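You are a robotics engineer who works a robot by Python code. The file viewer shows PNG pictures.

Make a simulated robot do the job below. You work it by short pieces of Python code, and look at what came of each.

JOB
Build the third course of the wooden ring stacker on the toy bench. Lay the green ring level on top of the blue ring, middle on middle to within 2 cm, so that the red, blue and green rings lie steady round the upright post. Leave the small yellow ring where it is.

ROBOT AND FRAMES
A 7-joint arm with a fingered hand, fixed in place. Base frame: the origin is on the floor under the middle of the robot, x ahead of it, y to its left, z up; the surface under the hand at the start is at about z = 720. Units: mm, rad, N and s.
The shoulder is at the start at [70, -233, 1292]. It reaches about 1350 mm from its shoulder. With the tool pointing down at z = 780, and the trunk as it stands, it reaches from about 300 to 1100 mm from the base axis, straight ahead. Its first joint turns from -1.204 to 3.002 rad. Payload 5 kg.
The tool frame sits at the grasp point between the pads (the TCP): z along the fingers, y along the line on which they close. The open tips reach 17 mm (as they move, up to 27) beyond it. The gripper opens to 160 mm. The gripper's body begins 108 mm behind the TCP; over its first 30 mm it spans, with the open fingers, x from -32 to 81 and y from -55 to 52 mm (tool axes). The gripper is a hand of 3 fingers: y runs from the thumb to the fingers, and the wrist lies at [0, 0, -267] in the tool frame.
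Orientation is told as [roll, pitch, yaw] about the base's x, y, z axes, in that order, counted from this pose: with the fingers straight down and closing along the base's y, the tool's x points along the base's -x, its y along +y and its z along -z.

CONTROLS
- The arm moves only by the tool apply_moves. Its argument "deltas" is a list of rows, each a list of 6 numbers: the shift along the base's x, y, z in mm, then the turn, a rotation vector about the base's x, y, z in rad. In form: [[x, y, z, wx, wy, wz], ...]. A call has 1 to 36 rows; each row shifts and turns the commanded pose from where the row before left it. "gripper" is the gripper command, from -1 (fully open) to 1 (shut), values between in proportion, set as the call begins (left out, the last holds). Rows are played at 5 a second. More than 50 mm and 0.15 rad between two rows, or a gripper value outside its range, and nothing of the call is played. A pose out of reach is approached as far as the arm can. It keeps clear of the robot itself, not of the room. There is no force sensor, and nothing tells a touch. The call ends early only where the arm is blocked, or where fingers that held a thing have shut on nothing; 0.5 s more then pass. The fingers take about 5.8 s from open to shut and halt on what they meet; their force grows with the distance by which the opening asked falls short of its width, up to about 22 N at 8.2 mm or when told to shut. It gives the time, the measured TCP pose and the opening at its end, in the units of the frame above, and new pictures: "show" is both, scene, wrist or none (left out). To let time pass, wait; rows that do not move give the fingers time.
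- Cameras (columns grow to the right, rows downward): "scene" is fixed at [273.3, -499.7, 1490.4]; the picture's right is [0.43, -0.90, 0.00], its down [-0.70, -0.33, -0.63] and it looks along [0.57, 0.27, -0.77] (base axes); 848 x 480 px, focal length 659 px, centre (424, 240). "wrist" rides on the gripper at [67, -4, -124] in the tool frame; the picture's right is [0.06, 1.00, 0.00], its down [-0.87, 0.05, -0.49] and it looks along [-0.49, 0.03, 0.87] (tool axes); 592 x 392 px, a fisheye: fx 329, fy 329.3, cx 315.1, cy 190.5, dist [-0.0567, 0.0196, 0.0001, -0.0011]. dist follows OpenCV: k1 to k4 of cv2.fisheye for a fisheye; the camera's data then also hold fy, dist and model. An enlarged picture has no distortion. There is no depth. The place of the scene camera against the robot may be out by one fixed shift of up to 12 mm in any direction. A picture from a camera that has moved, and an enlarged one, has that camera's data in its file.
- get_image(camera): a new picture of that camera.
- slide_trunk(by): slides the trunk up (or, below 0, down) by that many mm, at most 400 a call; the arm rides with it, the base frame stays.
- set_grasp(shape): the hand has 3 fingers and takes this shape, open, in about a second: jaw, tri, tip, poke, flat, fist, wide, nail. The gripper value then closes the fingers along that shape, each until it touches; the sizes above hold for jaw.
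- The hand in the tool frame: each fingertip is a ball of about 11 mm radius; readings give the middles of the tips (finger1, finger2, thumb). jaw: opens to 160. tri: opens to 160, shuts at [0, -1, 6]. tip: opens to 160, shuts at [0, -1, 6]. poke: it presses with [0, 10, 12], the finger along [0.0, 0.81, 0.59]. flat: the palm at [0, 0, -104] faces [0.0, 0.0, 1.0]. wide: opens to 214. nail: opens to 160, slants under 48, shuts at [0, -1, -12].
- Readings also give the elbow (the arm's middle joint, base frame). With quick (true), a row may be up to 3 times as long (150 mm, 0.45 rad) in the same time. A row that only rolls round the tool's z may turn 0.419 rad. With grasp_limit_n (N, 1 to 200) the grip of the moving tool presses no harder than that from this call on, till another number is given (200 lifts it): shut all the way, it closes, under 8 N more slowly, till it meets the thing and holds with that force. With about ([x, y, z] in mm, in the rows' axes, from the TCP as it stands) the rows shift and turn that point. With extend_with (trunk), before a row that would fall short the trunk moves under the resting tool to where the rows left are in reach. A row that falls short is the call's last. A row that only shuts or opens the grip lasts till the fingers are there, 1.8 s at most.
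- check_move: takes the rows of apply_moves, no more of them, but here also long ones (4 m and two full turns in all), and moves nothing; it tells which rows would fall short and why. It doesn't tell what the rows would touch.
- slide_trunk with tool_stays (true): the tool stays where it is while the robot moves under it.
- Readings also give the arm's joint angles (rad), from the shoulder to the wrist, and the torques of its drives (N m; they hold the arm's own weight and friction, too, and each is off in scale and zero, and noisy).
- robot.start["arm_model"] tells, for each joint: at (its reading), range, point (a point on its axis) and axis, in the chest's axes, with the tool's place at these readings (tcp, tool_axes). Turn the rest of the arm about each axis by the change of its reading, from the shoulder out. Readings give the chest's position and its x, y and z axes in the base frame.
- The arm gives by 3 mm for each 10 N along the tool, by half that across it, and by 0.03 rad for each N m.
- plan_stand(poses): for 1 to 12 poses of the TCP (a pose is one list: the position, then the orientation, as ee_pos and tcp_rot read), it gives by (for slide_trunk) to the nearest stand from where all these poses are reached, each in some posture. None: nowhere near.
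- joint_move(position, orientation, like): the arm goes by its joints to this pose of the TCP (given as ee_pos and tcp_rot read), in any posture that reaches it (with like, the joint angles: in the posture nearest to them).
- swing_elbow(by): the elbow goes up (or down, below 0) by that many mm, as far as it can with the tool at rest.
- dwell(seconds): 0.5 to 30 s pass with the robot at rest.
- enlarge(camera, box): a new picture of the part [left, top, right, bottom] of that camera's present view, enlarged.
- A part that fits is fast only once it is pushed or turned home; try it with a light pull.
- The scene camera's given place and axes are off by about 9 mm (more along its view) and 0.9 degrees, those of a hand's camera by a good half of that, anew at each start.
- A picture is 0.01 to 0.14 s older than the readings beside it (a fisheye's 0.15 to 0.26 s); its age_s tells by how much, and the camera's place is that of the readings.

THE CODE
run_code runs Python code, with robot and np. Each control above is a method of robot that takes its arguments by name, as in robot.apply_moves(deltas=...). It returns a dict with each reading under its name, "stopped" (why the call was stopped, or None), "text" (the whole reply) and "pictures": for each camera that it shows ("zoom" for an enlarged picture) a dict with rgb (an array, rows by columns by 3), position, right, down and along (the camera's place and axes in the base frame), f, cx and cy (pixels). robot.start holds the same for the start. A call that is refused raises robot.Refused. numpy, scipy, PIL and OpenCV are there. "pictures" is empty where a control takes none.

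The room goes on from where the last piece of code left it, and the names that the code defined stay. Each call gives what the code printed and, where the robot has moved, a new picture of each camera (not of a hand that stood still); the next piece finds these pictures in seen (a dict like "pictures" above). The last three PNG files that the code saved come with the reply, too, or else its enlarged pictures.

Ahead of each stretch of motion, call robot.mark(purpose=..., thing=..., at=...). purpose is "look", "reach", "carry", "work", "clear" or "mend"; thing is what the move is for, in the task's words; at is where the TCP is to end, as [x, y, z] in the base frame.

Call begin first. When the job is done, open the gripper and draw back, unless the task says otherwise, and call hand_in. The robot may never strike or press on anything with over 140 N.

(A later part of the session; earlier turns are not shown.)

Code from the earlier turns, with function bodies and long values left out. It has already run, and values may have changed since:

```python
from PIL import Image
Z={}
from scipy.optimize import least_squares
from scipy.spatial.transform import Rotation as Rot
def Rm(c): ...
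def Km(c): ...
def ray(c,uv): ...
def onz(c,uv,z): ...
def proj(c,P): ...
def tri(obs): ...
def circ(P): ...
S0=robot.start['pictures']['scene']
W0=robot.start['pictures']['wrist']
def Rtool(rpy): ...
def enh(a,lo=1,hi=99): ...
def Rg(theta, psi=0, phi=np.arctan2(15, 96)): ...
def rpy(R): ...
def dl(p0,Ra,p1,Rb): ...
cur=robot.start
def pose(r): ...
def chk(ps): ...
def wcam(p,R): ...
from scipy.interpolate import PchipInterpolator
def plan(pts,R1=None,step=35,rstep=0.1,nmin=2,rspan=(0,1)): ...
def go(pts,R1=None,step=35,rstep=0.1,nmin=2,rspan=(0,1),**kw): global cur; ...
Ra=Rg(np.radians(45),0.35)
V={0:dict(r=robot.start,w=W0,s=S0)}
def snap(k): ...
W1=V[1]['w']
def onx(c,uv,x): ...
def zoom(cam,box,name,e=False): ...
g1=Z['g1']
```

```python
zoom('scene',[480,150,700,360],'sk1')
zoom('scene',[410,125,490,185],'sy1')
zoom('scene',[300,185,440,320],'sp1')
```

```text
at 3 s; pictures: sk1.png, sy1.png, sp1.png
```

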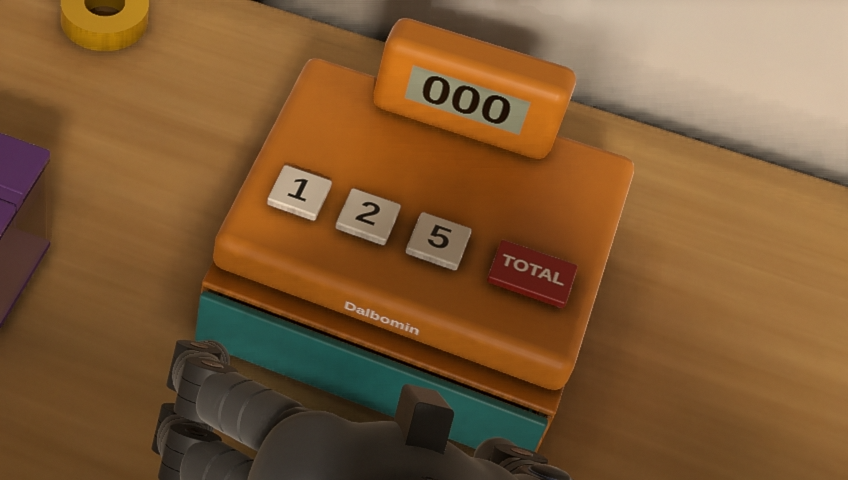

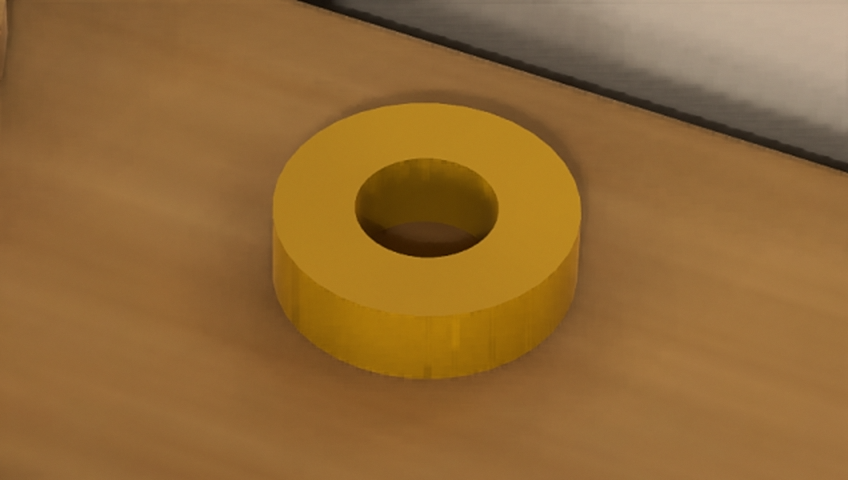

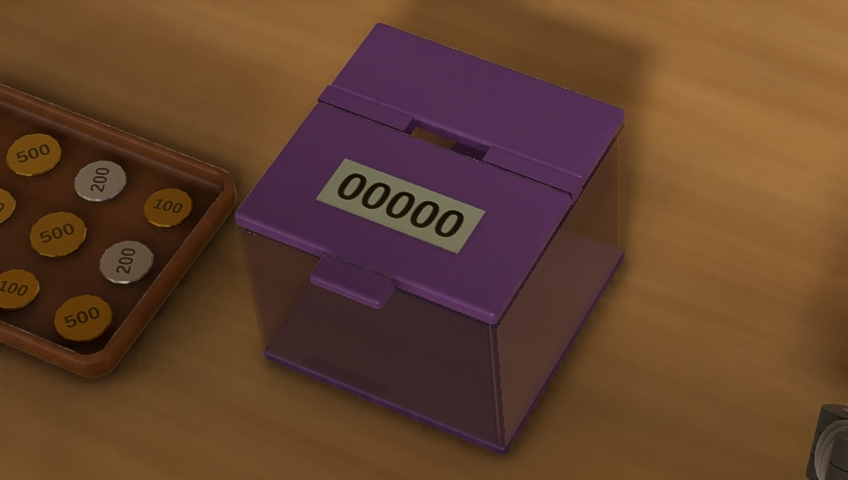

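```python
from scipy.ndimage import map_coordinates,gaussian_filter
from PIL import ImageDraw
# which camera / view each zoom belongs to
src={'stack':'s','green':'s','sk':'s','sk1':'s','sy1':'s','sp1':'s','sh1':'s','hand1':'s','wg':0,'wk':0,'g1':1,'f1':1,'t1':1,'k1':1,'shelf1':1}
def cpts(c,r,a,Rr=np.eye(3)): return np.array(c,float)+(np.c_[np.cos(a),np.sin(a),0*a]*r)@Rr.T
def snapedge(img,uv,nv,w=6,thr=1.0):
    im=gaussian_filter(img.astype(float),(1,1,0));t=np.arange(-w,w+.01,.25);out=[]
    for p,n in zip(uv,nv):
        q=p+t[:,None]*n
        if q.min()<1 or q[:,0].max()>img.shape[1]-2 or q[:,1].max()>img.shape[0]-2: continue
        v=np.stack([map_coordinates(im[...,k],[q[:,1],q[:,0]],order=1) for k in range(3)],1)
        gm=gaussian_filter(np.linalg.norm(np.gradient(v,.25,axis=0),axis=1),2);i=gm.argmax()
        if gm[i]>thr and 1<i<len(t)-2: out.append(q[i])
    return np.array(out)
def edge_circle(name,seed,z,arc=None,n=40,w=5,thr=1.5):
    c=Z[name];P=onz(c,seed,z);m,r,_=circ(P)
    if arc is None: a=np.linspace(0,2*np.pi,n,endpoint=False)
    else:
        an=np.unwrap(np.arctan2(P[:,1]-m[1],P[:,0]-m[0]));a=np.linspace(an[0],an[-1],n)
    uv=proj(c,cpts([*m,z],r,a));tv=proj(c,cpts([*m,z],r,a+.01))-uv
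    nv=np.c_[-tv[:,1],tv[:,0]];nv/=np.linalg.norm(nv,axis=1)[:,None]
    return snapedge(c['rgb'],uv,nv,w,thr)
CO=[] # (zoom, circle id, pixels)
def addc(name,cid,seed,z,arc=None,**k):
    e=edge_circle(name,seed,z,arc,**k);CO.append((name,cid,e));print(name,cid,len(e))
addc('green','gto',[(275,240),(415,114),(591,270),(450,393),(320,335),(310,155),(530,155)],738)
addc('green','gti',[(370,245),(428,196),(494,256),(438,306)],738)
addc('green','gbo',[(280,325),(330,390),(445,429),(540,395)],720,True)
addc('wg','gto',[(107,130),(250,308),(441,75),(400,220),(140,255),(130,30)],738,w=4)
addc('wg','gti',[(207,130),(282,41),(338,108),(262,199)],738)
addc('g1','gto',[(53,235),(300,27),(542,218),(295,425)],738)
addc('g1','gti',[(205,255),(302,177),(395,250),(298,329)],738)
addc('g1','gbi',[(228,214),(298,242),(370,208)],720,True,n=15)
addc('sy1','yto',[(273,210),(425,102),(581,210),(428,316)],738)
addc('sy1','yti',[(355,207),(426,158),(499,208),(428,257)],738)
addc('sy1','ybo',[(290,325),(428,379),(560,328)],720,True,w=7)
addc('f1','yto',[(76,283),(120,295),(214,262),(165,249),(180,285)],738,w=4)
addc('f1','yti',[(112,278),(135,284),(176,269),(150,263)],738,w=3)
PO={'dTL':[('sk1',(414,66)),('k1',(345,488)),('wk',(351,558))],'dTR':[('sk1',(530,101)),('k1',(222,490)),('wk',(175,550))],
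'dBR':[('sk1',(520,134)),('k1',(222,441)),('wk',(169,501))],'dBL':[('sk1',(405,97)),('k1',(343,441)),('wk',(331,508))],
'd0':[('sk1',(466,100)),('k1',(284,465)),('wk',(257,529))],'5':[('sk1',(439,237)),('k1',(278,374)),('wk',(247,313))],
'2':[('sk1',(368,213)),('k1',(365,376)),('wk',(355,318))],'Dal':[('sk1',(382,318)),('k1',(324,281)),('wk',(296,166))]}
# fingertip ball outlines: (zoom, view, tip index, pixels)
BO=[('f1',1,0,[(375,205),(381,175),(400,148),(381,245)]),('f1',1,1,[(303,430),(309,400),(330,372),(310,465)]),
('t1',1,2,[(482,270),(472,235),(440,200),(395,182),(470,315)]),('sk',0,2,[(660,355),(672,377),(693,383)]),('sk',0,0,[(183,237),(203,247),(222,240)])]
def fix(c,e,piv=None):
    d={k:v for k,v in c.items()};M=Rm(c)
    d['position']=np.array(c['position'])+M.T@e[:3]
    M2=Rot.from_rotvec(e[3:]/1000).as_matrix()@M;d['right'],d['down'],d['along']=M2;return d
par=dict(es=np.zeros(6),ew=np.zeros(6),v0=np.zeros(6),v1=np.zeros(6),zt=np.array([720.]),h=np.array([18.]),G=np.array([712,-446,38,15.]),Y=np.array([1015,-185,31,15.]))
for k,o in PO.items(): par['P'+k]=tri([(Z[n],uv) for n,uv in o])[0]
def cam(name,q=None):
    q=q or par;s=src[name]
    return fix(Z[name],q['es']) if s=='s' else fix(Z[name],q['ew']+q['v%d'%s])
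def cdef(cid,q):
    o=q[{'g':'G','y':'Y'}[cid[0]]];z=q['zt'][0]+(q['h'][0] if cid[1]=='t' else 0)
    return np.array([o[0],o[1],z]),o[2] if cid[2]=='o' else o[3],np.eye(3)
def cres(c,C,r,Rr,uv):
    d=ray(c,uv);n=Rr[:,2];P=c['position']+d*(((C-c['position'])@n)/(d@n))[:,None]
    L=(P-C)@Rr;a=np.arctan2(L[:,1],L[:,0])
    for _ in range(2):
        u=proj(c,cpts(C,r,a,Rr));t=(proj(c,cpts(C,r,a+.001,Rr))-u)/.001
        a=a+np.clip(((uv-u)*t).sum(1)/(t*t).sum(1),-.2,.2)
    t/=np.linalg.norm(t,axis=1)[:,None];return (uv-u)[:,0]*t[:,1]-(uv-u)[:,1]*t[:,0]
def tipsw(r): p,R=pose(r);return p+np.array(r['fingertips'])@R.T
extra=[]
def resid(q,show=False):
    out={}
    out['ps']=q['es']/[7,7,9,10,10,10];out['pw']=q['ew']/[2.7,2.7,4,5.5,5.5,5.5];out['zt']=(q['zt']-720)/4
    for k in q:
        if k[0]=='v': out[k]=q[k]/[.5,.5,.5,2,2,2]
    for k,o in PO.items():
        for n,uv in o: out[k+n]=(proj(cam(n,q),q['P'+k])[0]-uv)/1.5
    for n,cid,uv in CO: out[n+cid]=cres(cam(n,q),*cdef(cid,q),uv+0.0)/2.0
    for n,v,i,uv in BO:
        c=cam(n,q);T=tipsw(V[v]['r'])[i]
        if src[n]!='s': c=fix(Z[n],q['ew'])
        out['b%s%d'%(n,i)]=(np.linalg.norm(np.cross(T-c['position'],ray(c,uv)),axis=1)-q['rb'][int(i==2)])/1.2
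    out['rb']=(q['rb']-11)/1
    for f in extra: f(q,out)
    if show: print({k:round(float(np.sqrt(np.mean(v**2))),2) for k,v in out.items()})
    return np.concatenate(list(out.values()))
par['rb']=np.array([11.,11.])
def solve():
    global par
    ks=list(par);ix=np.cumsum([0]+[len(par[k]) for k in ks])
    un=lambda x:{k:x[ix[i]:ix[i+1]] for i,k in enumerate(ks)}
    s=least_squares(lambda x:resid(un(x)),np.concatenate([par[k] for k in ks]),loss='soft_l1',f_scale=1.5,max_nfev=40)
    par=un(s.x);sd=un(np.sqrt(np.diag(np.linalg.pinv(s.jac.T@s.jac))))
    resid(par,True)
    for k in ks:
        if k[0]!='P': print(k,par[k],'+-',sd[k])
solve()
```

```text
green gto 40
green gti 40
green gbo 40
wg gto 27
wg gti 40
g1 gto 40
g1 gti 40
g1 gbi 14
sy1 yto 40
sy1 yti 40
sy1 ybo 40
f1 yto 40
f1 yti 40
{'ps': 0.5, 'pw': 1.24, 'zt': 0.42, 'v0': 0.15, 'v1': 0.22, 'dTLsk1': 0.42, 'dTLk1': 0.29, 'dTLwk': 0.23, 'dTRsk1': 0.35, 'dTRk1': 0.07, 'dTRwk': 0.24, 'dBRsk1': 0.29, 'dBRk1': 0.23, 'dBRwk': 0.16, 'dBLsk1': 0.45, 'dBLk1': 0.14, 'dBLwk': 0.26, 'd0sk1': 0.28, 'd0k1': 0.19, 'd0wk': 0.23, '5sk1': 0.18, '5k1': 0.09, '5wk': 0.09, '2sk1': 0.19, '2k1': 0.15, '2wk': 0.17, 'Dalsk1': 0.24, 'Dalk1': 0.57, 'Dalwk': 0.68, 'greengto': 0.12, 'greengti': 0.36, 'greengbo': 0.1, 'wggto': 0.25, 'wggti': 0.07, 'g1gto': 0.13, 'g1gti': 0.11, 'g1gbi': 0.11, 'sy1yto': 0.36, 'sy1yti': 0.08, 'sy1ybo': 0.13, 'f1yto': 0.09, 'f1yti': 0.11, 'bf10': 0.23, 'bf11': 0.1, 'bt12': 0.61, 'bsk2': 0.19, 'bsk0': 0.33, 'rb': 0.45}
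es [-1.956 -4.71   0.593  2.526  9.509  1.046] +- [3.    2.87  4.026 3.256 3.554 3.196]
ew [-4.6    1.272  6.891  8.765  2.782  3.022] +- [0.904 0.746 1.32  2.328 3.379 2.782]
v0 [-0.043 -0.111 -0.048 -0.549  0.065  0.015] +- [0.436 0.472 0.454 1.824 1.737 1.718]
v1 [-0.106 -0.095  0.027  0.803  0.461 -0.095] +- [0.449 0.479 0.465 1.936 1.743 1.669]
zt [721.678] +- [1.174]
h [17.954] +- [0.135]
G [ 720.829 -450.367   37.874   14.877] +- [0.81  0.848 0.191 0.082]
Y [1018.121 -179.741   31.972   14.889] +- [2.24  2.199 0.201 0.115]
rb [10.374 11.118] +- [0.645 0.684]
at 3 s; pictures: none, as the robot has not moved
```

```python
pin=np.array([7.5,-0.5,6.])
Gc=np.array([*par['G'][:2],par['zt'][0]+14])
tg=Gc-Ra@pin
print(tg)
robot.mark(purpose='reach',thing='green ring',at=tg.round().tolist())
go([tg+[-13,-3,32]],Ra,gripper=-0.28)
snap(2)
zoom('wrist',[190,40,420,220],'g2',True);src['g2']=2
zoom('wrist',[390,110,520,240],'f2',True);src['f2']=2
zoom('wrist',[110,110,240,240],'t2',True);src['t2']=2
```

```text
[ 722.044 -450.63   745.215]
clock: 5.4
ee_pos: [709.0, -454.4, 776.0]
tcp_rot: [0.152, -0.776, 0.133]
width: 101.2
shape: jaw
fingertips: [[14.7, 60.5, 5.7], [-15.1, 60.7, 6.5], [0.1, -63.4, 5.5]]
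joint angles: [1.347, 1.414, -1.958, 2.049, -0.199, -0.36, 0.077]
joint torques: [19.26, 6.42, 20.19, -1.25, 1.55, 0.08, 0.41]
elbow: [187.2, -783.2, 1249.1]
joints allow a turn about the tool's z of: [2.967, -2.967]
trunk travel left (down, up): [-682.0, 258.0]
chest position: [3.4, -7.7, 1290.6]
chest axes: [[1.0, 0.0001, -0.0026], [-0.0001, 1.0, 0.0059], [0.0026, -0.0059, 1.0]]
at 5 s; pictures: scene, wrist, g2.png, f2.png, t2.png
```

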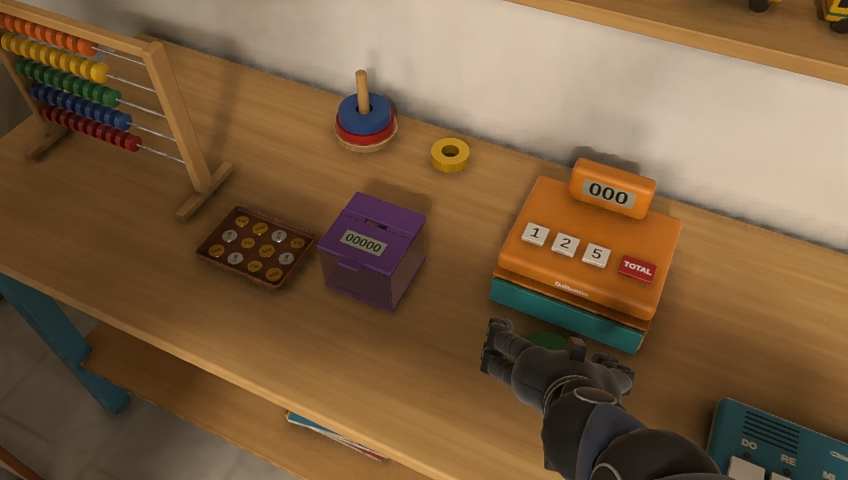

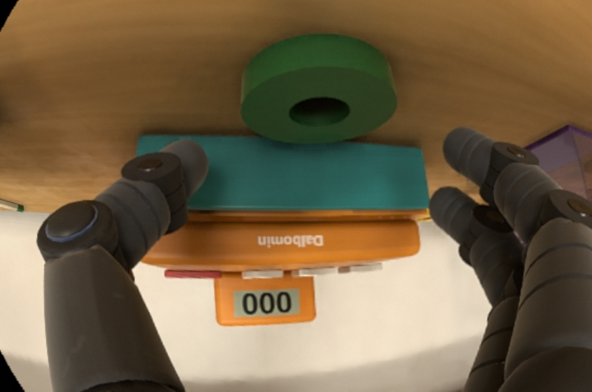

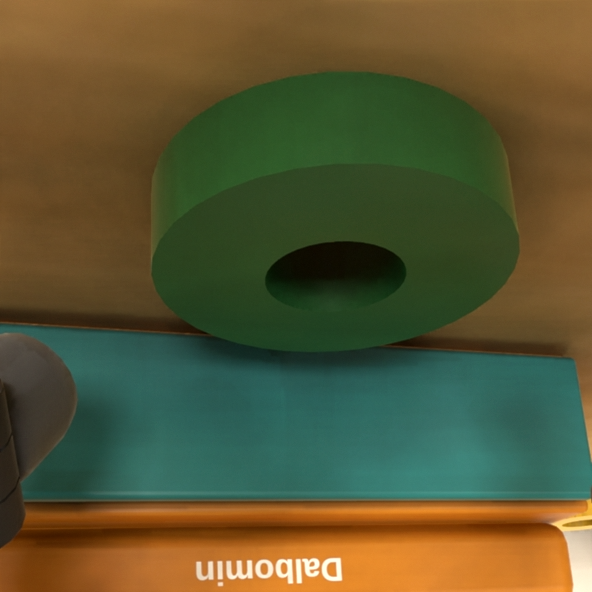

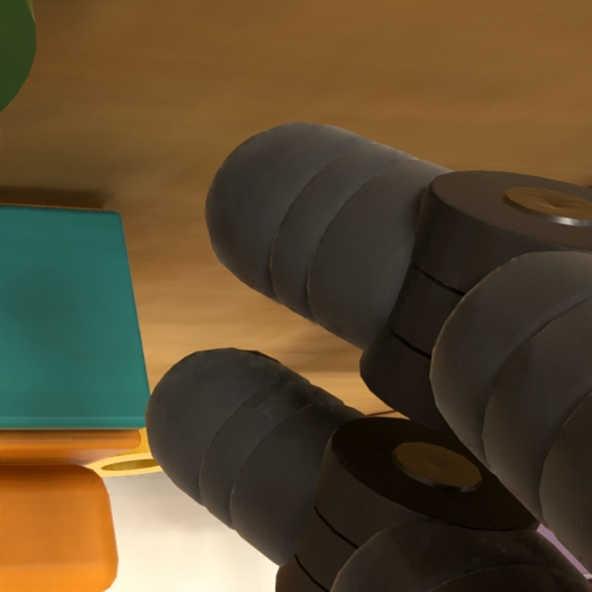

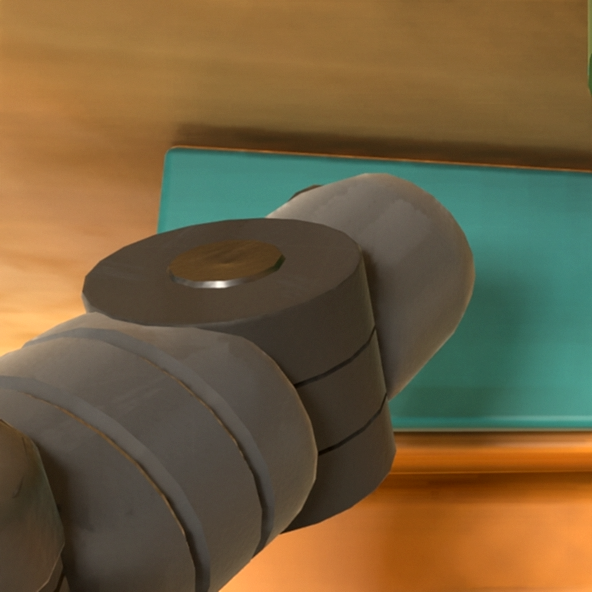

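```python
par['v2']=np.zeros(6)
addc('g2','gto',[(151,268),(340,163),(520,243),(320,351),(220,185),(450,322)],739.6,w=4)
addc('g2','gti',[(265,281),(338,241),(407,270),(330,312)],739.6,w=4)
addc('g2','gbo',[(170,140),(240,92),(340,71),(430,86),(492,128)],721.6,True,w=5)
PO['Dal'].append(('g2',(269,570)))
BO+=[('f2',2,0,[(205,213),(213,180),(240,143),(285,123),(216,255)]),('f2',2,1,[(146,425),(153,390),(185,357),(155,460)]),
('t2',2,2,[(474,262),(462,228),(430,193),(385,174),(463,315)])]
zoom('wrist',[200,220,400,340],'k2');src['k2']=2
solve()
print(proj(cam('k2'),[par['P'+k] for k in ('dTL','dTR','dBR','dBL','d0')]))
print(tipsw(cur))
```

```text
g2 gto 34
g2 gti 38
g2 gbo 40
{'ps': 0.5, 'pw': 1.29, 'zt': 0.44, 'v0': 0.13, 'v1': 0.26, 'v2': 0.16, 'dTLsk1': 0.41, 'dTLk1': 0.29, 'dTLwk': 0.23, 'dTRsk1': 0.4, 'dTRk1': 0.08, 'dTRwk': 0.29, 'dBRsk1': 0.3, 'dBRk1': 0.25, 'dBRwk': 0.19, 'dBLsk1': 0.45, 'dBLk1': 0.14, 'dBLwk': 0.26, 'd0sk1': 0.27, 'd0k1': 0.17, 'd0wk': 0.2, '5sk1': 0.14, '5k1': 0.1, '5wk': 0.09, '2sk1': 0.19, '2k1': 0.15, '2wk': 0.18, 'Dalsk1': 0.08, 'Dalk1': 0.46, 'Dalwk': 0.98, 'Dalg2': 0.42, 'greengto': 0.12, 'greengti': 0.36, 'greengbo': 0.1, 'wggto': 0.24, 'wggti': 0.07, 'g1gto': 0.13, 'g1gti': 0.1, 'g1gbi': 0.1, 'sy1yto': 0.37, 'sy1yti': 0.08, 'sy1ybo': 0.13, 'f1yto': 0.09, 'f1yti': 0.11, 'g2gto': 0.15, 'g2gti': 0.1, 'g2gbo': 0.11, 'bf10': 0.36, 'bf11': 0.58, 'bt12': 0.84, 'bsk2': 0.2, 'bsk0': 0.12, 'bf20': 0.47, 'bf21': 0.7, 'bt22': 0.48, 'rb': 0.44}
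es [-1.538 -4.788  2.069  3.19   9.177  1.182] +- [2.896 2.744 3.297 3.083 3.413 3.042]
ew [-5.244  0.9    7.343  8.441  2.255  2.686] +- [0.835 0.605 1.149 1.993 3.261 2.361]
v0 [ 0.006 -0.09  -0.048 -0.473 -0.101  0.079] +- [0.421 0.46  0.437 1.727 1.674 1.682]
v1 [-0.076  0.032 -0.065  0.967  0.727 -0.108] +- [0.4   0.403 0.39  1.688 1.685 1.585]
zt [721.769] +- [0.817]
h [17.947] +- [0.111]
G [ 720.746 -450.898   37.791   14.843] +- [0.721 0.729 0.143 0.064]
Y [1017.231 -180.923   31.884   14.851] +- [1.803 1.751 0.161 0.102]
rb [10.455 11.293] +- [0.548 0.612]
v2 [ 0.042 -0.072  0.141 -0.021 -0.385  0.079] +- [0.382 0.431 0.389 1.759 1.81  1.796]
[[301.85  373.155]
 [115.927 390.952]
 [115.553 310.926]
 [299.452 297.145]
 [211.2   342.65 ]]
[[ 688.108 -395.989  768.221]
 [ 709.675 -392.782  788.551]
 [ 727.568 -514.303  765.198]]
at 5 s; pictures: k2.png
```

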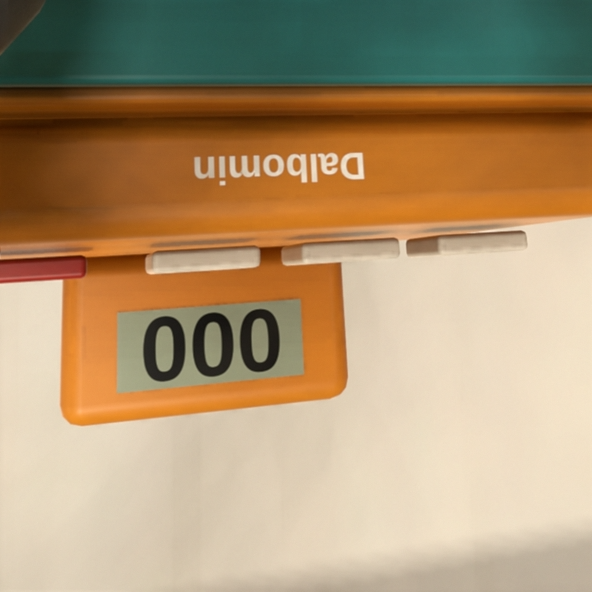

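```python
for k,uv in dict(dTL=(304,374),dTR=(117,392),dBR=(117,312),dBL=(301,298),d0=(212,344)).items(): PO[k].append(('k2',uv))
pin=np.array([7.5,-1.0,5.8])
Gc=np.array([*par['G'][:2],735.3])
tg=Gc-Ra@pin;print(tg)
go([tg],Ra,step=15,gripper=-0.14)
snap(3)
print(tipsw(cur))
zoom('wrist',[150,70,490,260],'g3',True);src['g3']=3
```

```text
[ 721.976 -450.629  744.75 ]
clock: 6.7
ee_pos: [722.8, -449.8, 744.5]
tcp_rot: [0.155, -0.772, 0.133]
width: 89.7
shape: jaw
fingertips: [[15.2, 56.4, 6.3], [-14.8, 56.4, 6.1], [-0.8, -57.2, 5.0]]
joint angles: [1.302, 1.361, -1.963, 1.991, -0.147, -0.354, 0.066]
joint torques: [20.27, 9.13, 19.03, -1.1, 1.65, -0.06, 0.28]
elbow: [213.4, -776.4, 1237.6]
joints allow a turn about the tool's z of: [2.967, -3.142]
trunk travel left (down, up): [-682.0, 258.0]
chest position: [3.7, -7.7, 1290.6]
chest axes: [[1.0, -0.0001, -0.0028], [0.0001, 1.0, 0.0059], [0.0028, -0.0059, 1.0]]
[[ 702.77  -395.278  735.676]
 [ 723.943 -392.477  756.744]
 [ 740.281 -503.7    735.191]]
at 7 s; pictures: scene, wrist, g3.png
```

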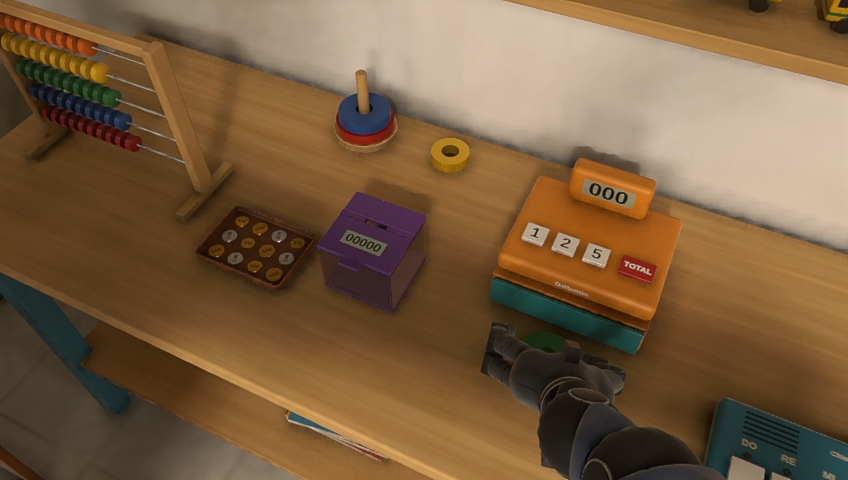

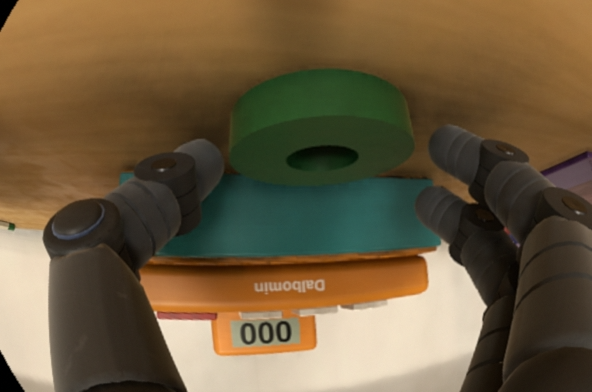

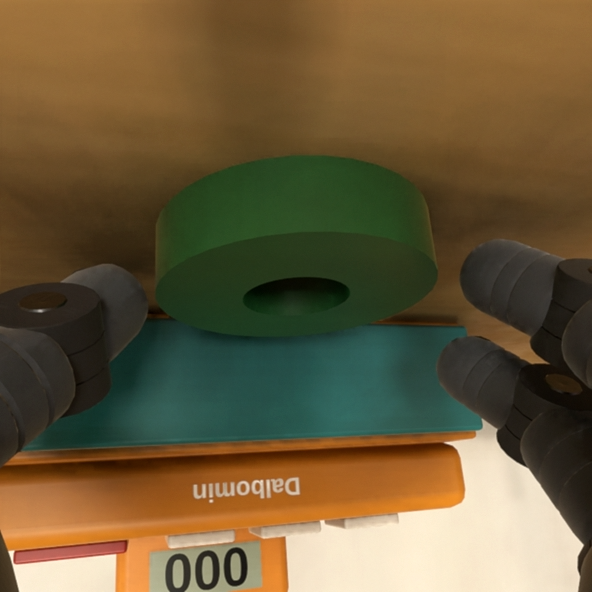

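```python
par['v3']=np.zeros(6)
addc('g3','gto',[(156,290),(300,232),(438,270),(290,336),(200,252),(390,313)],739.6,w=3,thr=1)
addc('g3','gti',[(243,299),(297,277),(350,293),(296,315)],739.6,w=3,thr=1)
addc('g3','gbo',[(165,208),(220,171),(305,155),(380,167),(420,193)],721.6,True,w=4)
PO['Dal'].append(('g3',(246,488)))
solve()
for n,b in (('f3',[380,100,500,220]),('t3',[145,100,265,220])):
    zoom('wrist',b,n,True);src[n]=3
    c=fix(Z[n],par['ew']);im=Image.fromarray(enh(Z[n]['rgb'],.2,99));d=ImageDraw.Draw(im)
    for T in tipsw(cur):
        ax=T-c['position'];ax/=np.linalg.norm(ax);u=np.cross(ax,[0,0,1]);u/=np.linalg.norm(u);Rr=np.c_[u,np.cross(ax,u),ax]
        for p in proj(c,np.vstack([cpts(T,11,np.linspace(0,6.28,40),Rr),T])): d.ellipse([p[0]-1,p[1]-1,p[0]+1,p[1]+1],fill='red')
    for cid in ('gto','gbo'):
        C,r,_=cdef(cid,par)
        for p in proj(cam(n),cpts(C,r,np.linspace(0,6.28,90))): d.ellipse([p[0]-1,p[1]-1,p[0]+1,p[1]+1],fill='yellow')
    im.save(n+'.png')
```

```text
g3 gto 34
g3 gti 39
g3 gbo 40
{'ps': 0.5, 'pw': 1.27, 'zt': 0.21, 'v0': 0.13, 'v1': 0.32, 'v2': 0.64, 'v3': 1.21, 'dTLsk1': 0.5, 'dTLk1': 0.15, 'dTLwk': 0.29, 'dTLk2': 0.3, 'dTRsk1': 0.39, 'dTRk1': 0.04, 'dTRwk': 0.21, 'dTRk2': 0.04, 'dBRsk1': 0.29, 'dBRk1': 0.19, 'dBRwk': 0.17, 'dBRk2': 0.11, 'dBLsk1': 0.45, 'dBLk1': 0.22, 'dBLwk': 0.2, 'dBLk2': 0.15, 'd0sk1': 0.3, 'd0k1': 0.24, 'd0wk': 0.28, 'd0k2': 0.1, '5sk1': 0.15, '5k1': 0.06, '5wk': 0.07, '2sk1': 0.2, '2k1': 0.12, '2wk': 0.14, 'Dalsk1': 0.11, 'Dalk1': 0.47, 'Dalwk': 1.31, 'Dalg2': 0.33, 'Dalg3': 0.53, 'greengto': 0.11, 'greengti': 0.36, 'greengbo': 0.1, 'wggto': 0.25, 'wggti': 0.07, 'g1gto': 0.13, 'g1gti': 0.11, 'g1gbi': 0.1, 'sy1yto': 0.37, 'sy1yti': 0.08, 'sy1ybo': 0.13, 'f1yto': 0.09, 'f1yti': 0.11, 'g2gto': 0.15, 'g2gti':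 0.11, 'g2gbo': 0.12, 'g3gto': 0.13, 'g3gti': 0.12, 'g3gbo': 0.1, 'bf10': 0.33, 'bf11': 0.56, 'bt12': 0.83, 'bsk2': 0.33, 'bsk0': 0.15, 'bf20': 0.49, 'bf21': 0.72, 'bt22': 0.53, 'rb': 0.52}
es [-2.825 -5.21   0.061  3.431  8.185  0.859] +- [2.85  2.73  3.203 3.023 3.313 2.995]
ew [-4.957  0.99   7.025  8.752  3.548  2.285] +- [0.814 0.577 1.1   1.756 3.085 2.181]
v0 [-0.114 -0.005  0.035 -0.065  0.356  0.177] +- [0.421 0.453 0.433 1.679 1.657 1.65 ]
v1 [-0.171 -0.257 -0.184  0.417  0.37   0.25 ] +- [0.381 0.434 0.381 1.522 1.518 1.491]
zt [720.821] +- [0.854]
h [18.012] +- [0.106]
G [ 720.984 -450.834   37.935   14.894] +- [0.711 0.703 0.14  0.063]
Y [1018.605 -180.224   31.987   14.9  ] +- [1.746 1.663 0.154 0.1  ]
rb [10.291 11.212] +- [0.539 0.594]
v2 [-0.022 -0.617  0.29  -1.376  0.488 -0.539] +- [0.35  0.518 0.348 1.804 1.551 1.626]
v3 [ 0.381  1.338 -0.104  1.694 -1.056  0.011] +- [0.378 0.611 0.369 2.082 1.979 1.829]
at 7 s; pictures: f3.png, t3.png
```

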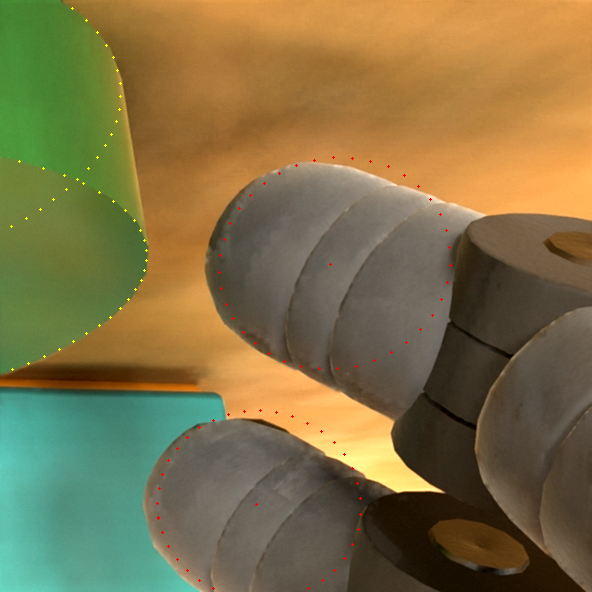

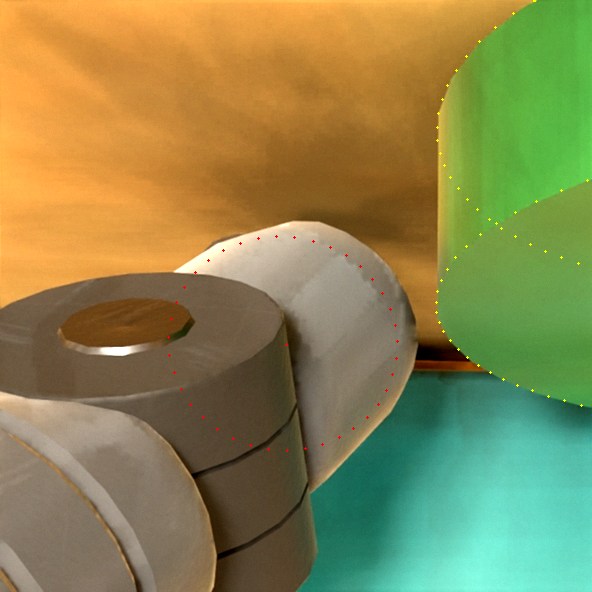

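```python
def to_read(name,P):
    # a fitted world point, expressed in the frame of that view's pose reading
    a=cam(name);b=fix(Z[name],par['ew'])
    return (np.array(P)-a['position'])@Rm(a).T@Rm(b)+b['position']
Gr=to_read('g3',[*par['G'][:2],par['zt'][0]+13.2]);T=tipsw(cur)
d=Gr-(T[0]+T[2])/2;print(Gr,d)
assert np.linalg.norm(d)<6
cur=robot.apply_moves(deltas=[list(d)+[0,0,0]]+[[0]*6]*3,gripper=1-2*68/160,grasp_limit_n=14);print(cur['text'])
snap(4);print(tipsw(cur))
zoom('wrist',[170,50,490,260],'g4',True);src['g4']=4
```

```text
[ 720.78  -451.348  732.441] [-0.746 -1.858 -2.993]
clock: 7.9
ee_pos: [720.8, -451.1, 743.7]
tcp_rot: [0.155, -0.772, 0.133]
width: 64.6
shape: jaw
fingertips: [[15.8, 48.1, 6.9], [-15.5, 38.1, 6.2], [-0.2, -44.6, 4.9]]
joint angles: [1.297, 1.361, -1.965, 1.99, -0.141, -0.353, 0.063]
joint torques: [19.09, 7.89, 18.16, -2.04, 1.09, 0.13, 0.34]
elbow: [210.5, -776.8, 1237.5]
joints allow a turn about the tool's z of: [2.967, -3.142]
trunk travel left (down, up): [-682.0, 258.0]
chest position: [3.3, -7.5, 1290.7]
chest axes: [[1.0, 0.0, -0.0025], [0.0, 1.0, 0.0058], [0.0025, -0.0058, 1.0]]
[[ 702.715 -404.498  733.114]
 [ 726.858 -411.345  754.338]
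 [ 734.793 -492.923  735.437]]
at 8 s; pictures: scene, wrist, g4.png
```

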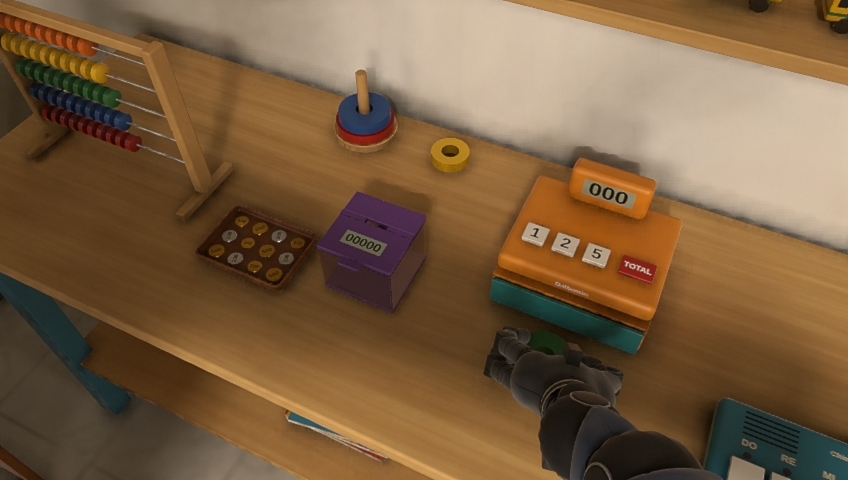

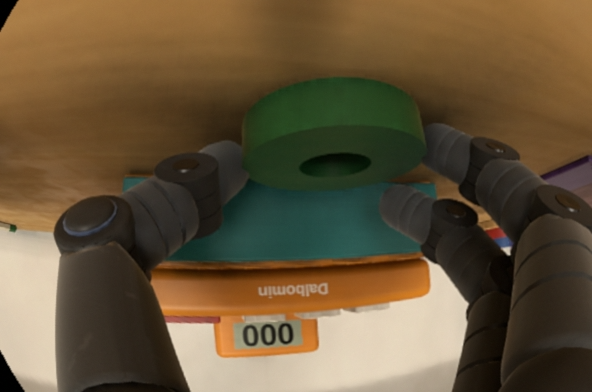

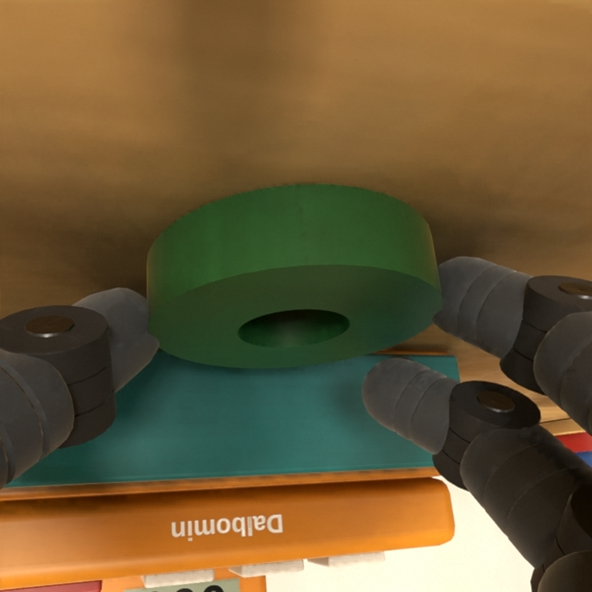

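```python
robot.mark(purpose='carry',thing='green ring',at=[1024,-18,794])
go([[719,-451,765],[716,-435,825]],step=25)
snap(5);print(tipsw(cur))
zoom('wrist',[220,50,450,220],'g5',True);src['g5']=5
```

```text
clock: 9.5
ee_pos: [717.2, -436.9, 823.1]
tcp_rot: [0.155, -0.772, 0.133]
width: 68.4
shape: jaw
fingertips: [[15.2, 45.8, 6.1], [-15.1, 41.3, 5.6], [-0.2, -46.6, 4.7]]
joint angles: [1.372, 1.426, -1.869, 2.103, -0.326, -0.384, 0.147]
joint torques: [19.64, 5.65, 21.19, -1.72, 1.77, -0.02, 0.38]
elbow: [182.9, -785.9, 1256.6]
joints allow a turn about the tool's z of: [2.793, -3.142]
trunk travel left (down, up): [-682.0, 258.0]
chest position: [3.5, -7.8, 1290.6]
chest axes: [[1.0, 0.0, -0.0027], [0.0001, 1.0, 0.0059], [0.0027, -0.0059, 1.0]]
[[ 699.558 -392.656  813.245]
 [ 721.815 -394.242  834.237]
 [ 731.536 -480.702  814.758]]
at 10 s; pictures: scene, wrist, g5.png
```

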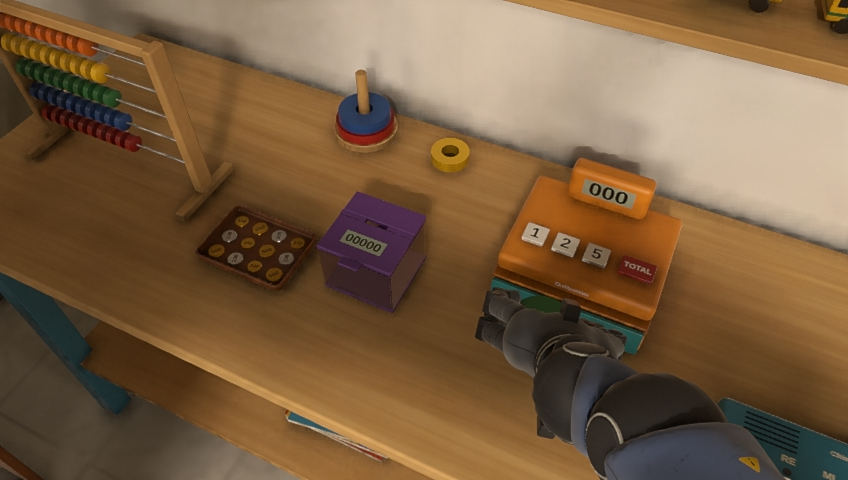

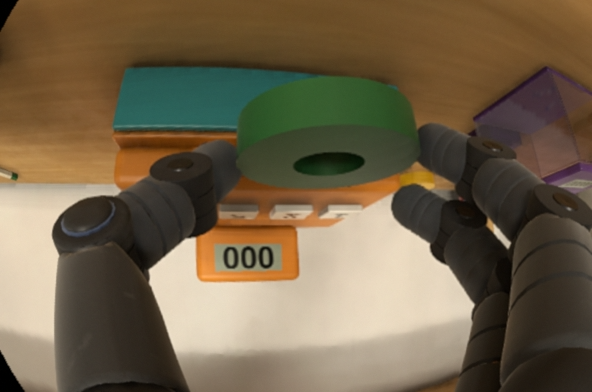

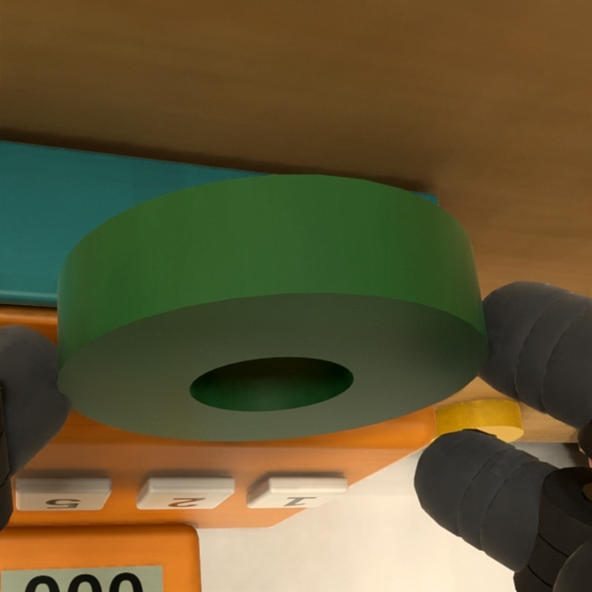

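```python
def ring_fit(name,x0,ws=(10,4,3),draw=True,c=None):
    # ring pose (middle, tilt about x,y) in the frame of that view's reading
    c=c or fix(Z[name],par['ew']);ro,ri,h=par['G'][2],par['G'][3],par['h'][0]
    def circs(x):
        Rr=Rot.from_rotvec([x[3],x[4],0]).as_matrix();n=Rr[:,2]
        return [(x[:3]+n*h/2,ro,Rr),(x[:3]+n*h/2,ri,Rr),(x[:3]-n*h/2,ro,Rr)]
    x=np.array(x0,float)
    for w in ws:
        E=[];v=c['position']-x[:3];a0=np.arctan2(v[1],v[0])
        for i,(C,r,Rr) in enumerate(circs(x)):
            a=a0+(np.linspace(-1.15,1.15,40) if i==2 else np.linspace(0,6.2,50))
            uv=proj(c,cpts(C,r,a,Rr));tv=proj(c,cpts(C,r,a+.01,Rr))-uv;nv=np.c_[-tv[:,1],tv[:,0]];nv/=np.linalg.norm(nv,axis=1)[:,None]
            E.append(snapedge(Z[name]['rgb'],uv,nv,w,1.2))
        s=least_squares(lambda x:np.concatenate([cres(c,*k,e) for k,e in zip(circs(x),E) if len(e)]),x,loss='soft_l1',f_scale=.7,x_scale=[1,1,1,.02,.02]);x=s.x
    print(name,'ring',x[:3],'tilt deg',np.degrees(x[3:]),'med res',np.median(np.abs(s.fun)),[len(e) for e in E])
    if draw:
        im=Image.fromarray(enh(Z[name]['rgb'],.2,99));d=ImageDraw.Draw(im)
        for C,r,Rr in circs(x):
            for p in proj(c,cpts(C,r,np.linspace(0,6.28,60),Rr)): d.ellipse([p[0]-1,p[1]-1,p[0]+1,p[1]+1],fill='yellow')
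        im.save(name+'.png')
    return x
T=tipsw(cur);x5=ring_fit('g5',[*((T[0]+T[2])/2-[0,0,5]),0,0],ws=(14,6,3))
p,R=pose(cur);ringT=R.T@(x5[:3]-p);ringN=R.T@Rot.from_rotvec([*x5[3:],0]).as_matrix()[:,2];print(ringT,ringN,(T[0]+T[2])/2-x5[:3])
zoom('scene',[326,65,406,155],'ss',True);src['ss']='s'
# shelf edge from both cameras
a=ray(cam('shelf1'),[(0,530),(400,435)]);b=ray(cam('sh1'),[(90,1),(775,171)])
na=np.cross(*a);nb=np.cross(*b)
for y in (-400,-200,-20):
    print(y,np.linalg.solve(np.array([na[[0,2]],nb[[0,2]]]),[na@cam('shelf1')['position']-na[1]*y,nb@cam('sh1')['position']-nb[1]*y]))
```

```text
g5 ring [ 715.303 -434.53   809.671] tilt deg [0.068 0.705] med res 0.13636833183055863 [48, 50, 37]
[10.49   1.252  8.829] [-0.706  0.107 -0.7  ] [ 0.244 -2.148  4.33 ]
-400 [ 901.326 1102.788]
-200 [ 899.995 1103.492]
-20 [ 898.798 1104.127]
at 10 s; pictures: g5.png, ss.png
```

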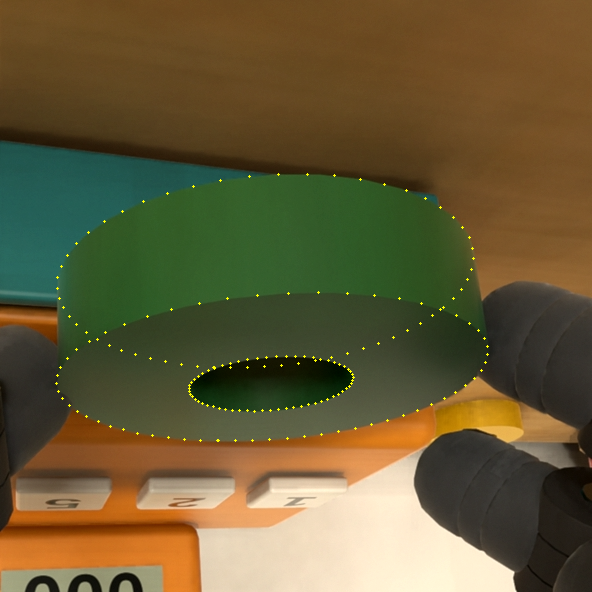

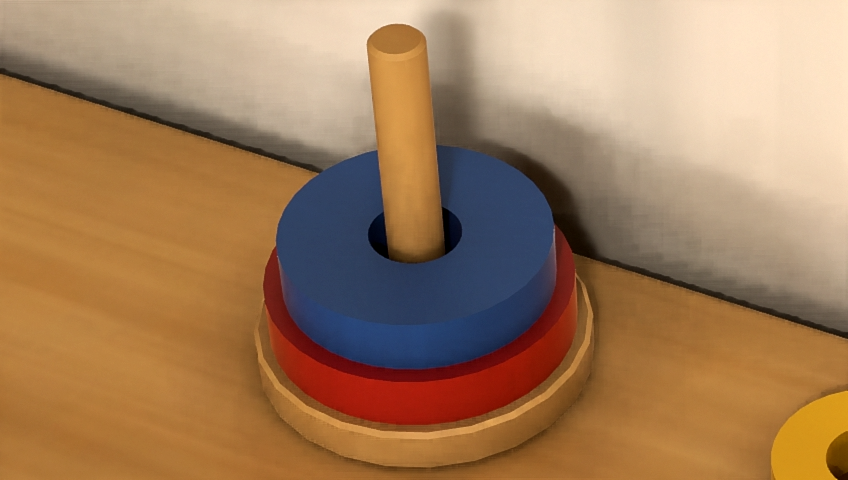

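```python
par['S']=np.array([1023,-19,55,770,843,8.]) # post x,y, base radius, blue top z, post top z, top radius
par['B']=np.array([1023,-19,44,15.])
_cdef=cdef
def cdef(cid,q):
    S,B=q['S'],q['B'];I=np.eye(3)
    if cid=='base': return np.array([S[0],S[1],q['zt'][0]+1]),S[2],I
    if cid=='post': return np.array([S[0],S[1],S[4]]),S[5],I
    if cid=='bto': return np.array([B[0],B[1],S[3]]),B[2],I
    if cid=='bti': return np.array([B[0],B[1],S[3]]),B[3],I
    if cid=='bbo': return np.array([B[0],B[1],S[3]-q['h'][0]]),B[2],I
    return _cdef(cid,q)
addc('ss','base',[(266,395),(330,452),(420,467),(520,441),(578,392)],721,True,w=4)
addc('ss','bto',[(276,236),(410,324),(554,225),(330,166),(500,164),(320,299),(510,298)],770,w=4)
addc('ss','bti',[(378,216),(368,235),(412,262),(462,232),(452,213)],770,True,w=3,n=25)
addc('ss','bbo',[(290,310),(340,354),(415,369),(490,353),(548,303)],752,True,w=4)
addc('ss','post',[(371,40),(396,24),(422,38),(397,54)],843,w=2.5,n=20,thr=.8)
solve()
S=par['S']
for th in (45,48):
  Rb=Rg(np.radians(th),0);tcp=np.array([S[0],S[1],S[4]+9+8])-Rb@ringT
  e=np.array([899,S[1],1104])-tcp;print(th,tcp,'edge along/perp',-e@Rb[:,2],np.linalg.norm(np.cross(e,Rb[:,2])))
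print('purple top',tri([(cam('sp1'),(505,453)),(fix(V[1]['w'],par['ew']),(505.5,54.5))]),[onz(cam('sp1'),[(496,318)],z) for z in (810,820,830)])
```

```text
ss base 38
ss bto 35
ss bti 25
ss bbo 40
ss post 16
{'ps': 0.5, 'pw': 1.27, 'zt': 0.21, 'v0': 0.13, 'v1': 0.32, 'v2': 0.64, 'v3': 1.21, 'dTLsk1': 0.49, 'dTLk1': 0.15, 'dTLwk': 0.29, 'dTLk2': 0.29, 'dTRsk1': 0.4, 'dTRk1': 0.04, 'dTRwk': 0.22, 'dTRk2': 0.04, 'dBRsk1': 0.29, 'dBRk1': 0.18, 'dBRwk': 0.17, 'dBRk2': 0.11, 'dBLsk1': 0.45, 'dBLk1': 0.22, 'dBLwk': 0.2, 'dBLk2': 0.15, 'd0sk1': 0.3, 'd0k1': 0.24, 'd0wk': 0.28, 'd0k2': 0.1, '5sk1': 0.15, '5k1': 0.06, '5wk': 0.07, '2sk1': 0.2, '2k1': 0.12, '2wk': 0.14, 'Dalsk1': 0.12, 'Dalk1': 0.47, 'Dalwk': 1.31, 'Dalg2': 0.33, 'Dalg3': 0.53, 'greengto': 0.11, 'greengti': 0.36, 'greengbo': 0.1, 'wggto': 0.25, 'wggti': 0.07, 'g1gto': 0.13, 'g1gti': 0.11, 'g1gbi': 0.1, 'sy1yto': 0.37, 'sy1yti': 0.08, 'sy1ybo': 0.13, 'f1yto': 0.09, 'f1yti': 0.11, 'g2gto': 0.15, 'g2gti': 0.11, 'g2gbo': 0.12, 'g3gto': 0.13, 'g3gti': 0.12, 'g3gbo': 0.1, 'ssbase': 0.29, 'ssbto': 0.14, 'ssbti': 0.06, 'ssbbo': 0.08, 'sspost': 0.17, 'bf10': 0.33, 'bf11': 0.56, 'bt12': 0.83, 'bsk2': 0.33, 'bsk0': 0.15, 'bf20': 0.49, 'bf21': 0.72, 'bt22': 0.53, 'rb': 0.52}
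es [-2.911 -5.1    0.073  3.322  8.086  0.956] +- [2.43  2.426 3.196 2.684 2.829 2.755]
ew [-4.966  0.988  7.024  8.768  3.54   2.299] +- [0.807 0.576 1.095 1.739 3.082 2.163]
v0 [-0.115 -0.003  0.032 -0.058  0.355  0.18 ] +- [0.421 0.453 0.431 1.677 1.655 1.65 ]
v1 [-0.17  -0.259 -0.184  0.422  0.38   0.248] +- [0.38  0.433 0.381 1.521 1.514 1.49 ]
zt [720.822] +- [0.853]
h [18.011] +- [0.106]
G [ 720.988 -450.843   37.936   14.895] +- [0.707 0.681 0.14  0.063]
Y [1018.625 -180.224   31.989   14.901] +- [1.681 1.606 0.15  0.099]
rb [10.296 11.208] +- [0.535 0.588]
v2 [-0.024 -0.615  0.291 -1.38   0.485 -0.536] +- [0.348 0.517 0.347 1.805 1.549 1.625]
v3 [ 0.379  1.34  -0.102  1.689 -1.054  0.01 ] +- [0.376 0.61  0.368 2.079 1.978 1.828]
S [1018.361  -19.982   54.431  772.199  845.667    7.49 ] +- [ 2.14   2.188  0.564 10.848  0.949  0.213]
B [1017.841  -20.447   43.946   14.85 ] +- [11.189  7.339  0.751  0.26 ]
45 [1019.31   -22.839  876.101] edge along/perp 246.22089070236163 76.12997977997918
48 [1018.606  -22.839  876.133] edge along/perp 241.3575433314595 89.35210097615963
purple top (array([ 703.036, -236.104,  725.161]), [np.float64(0.27443418183295337), np.float64(0.27443418183327123)]) [array([[ 705.943, -235.155,  810.   ]]), array([[ 699.649, -238.961,  820.   ]]), array([[ 693.354, -242.768,  830.   ]])]
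at 10 s; pictures: none, as the robot has not moved
```

```python
Rb=Rg(np.radians(45.7),0)
pts=[[722,-395,880],[800,-170,895],[955,-23,884]]
rows=plan(pts,Rb,step=38);print(len(rows),robot.check_move(deltas=rows.tolist())['text'])
robot.mark(purpose='carry',thing='green ring',at=[1019,-23,794])
go(pts,Rb,step=38)
snap(6)
zoom('wrist',[220,50,450,220],'g6',True);src['g6']=6
zoom('wrist',[260,0,400,100],'s6',True);src['s6']=6
zoom('scene',[250,0,450,170],'h6',True);src['h6']='s'
p,R=pose(cur);x6=ring_fit('g6',[*(p+R@ringT),0,0],ws=(12,5,3))
```

```text
19 every row is in reach
fingertips at the last pose, as now bent (base frame): [[953.0, 26.0, 875.0], [973.0, 17.0, 896.0], [953.0, -68.0, 876.0]]
clock: 13.8
ee_pos: [955.4, -20.8, 884.9]
tcp_rot: [0.154, -0.777, -0.216]
width: 68.8
shape: jaw
fingertips: [[14.6, 47.0, 6.5], [-14.9, 42.6, 6.6], [0.1, -45.6, 6.0]]
joint angles: [1.517, 0.431, -1.763, 1.681, -1.028, -0.812, 1.244]
joint torques: [42.76, -4.78, 22.42, -6.29, 0.62, -1.21, 0.33]
elbow: [595.0, -435.6, 1253.7]
joints allow a turn about the tool's z of: [5.236, -4.712]
trunk travel left (down, up): [-682.0, 258.0]
chest position: [7.4, -2.8, 1289.9]
chest axes: [[1.0, -0.0001, -0.0055], [0.0001, 1.0, 0.0026], [0.0055, -0.0026, 1.0]]
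g6 ring [953.925 -19.08  870.761] tilt deg [0.136 0.548] med res 0.21220619557996817 [47, 50, 40]
at 14 s; pictures: scene, wrist, s6.png, h6.png, g6.png
```

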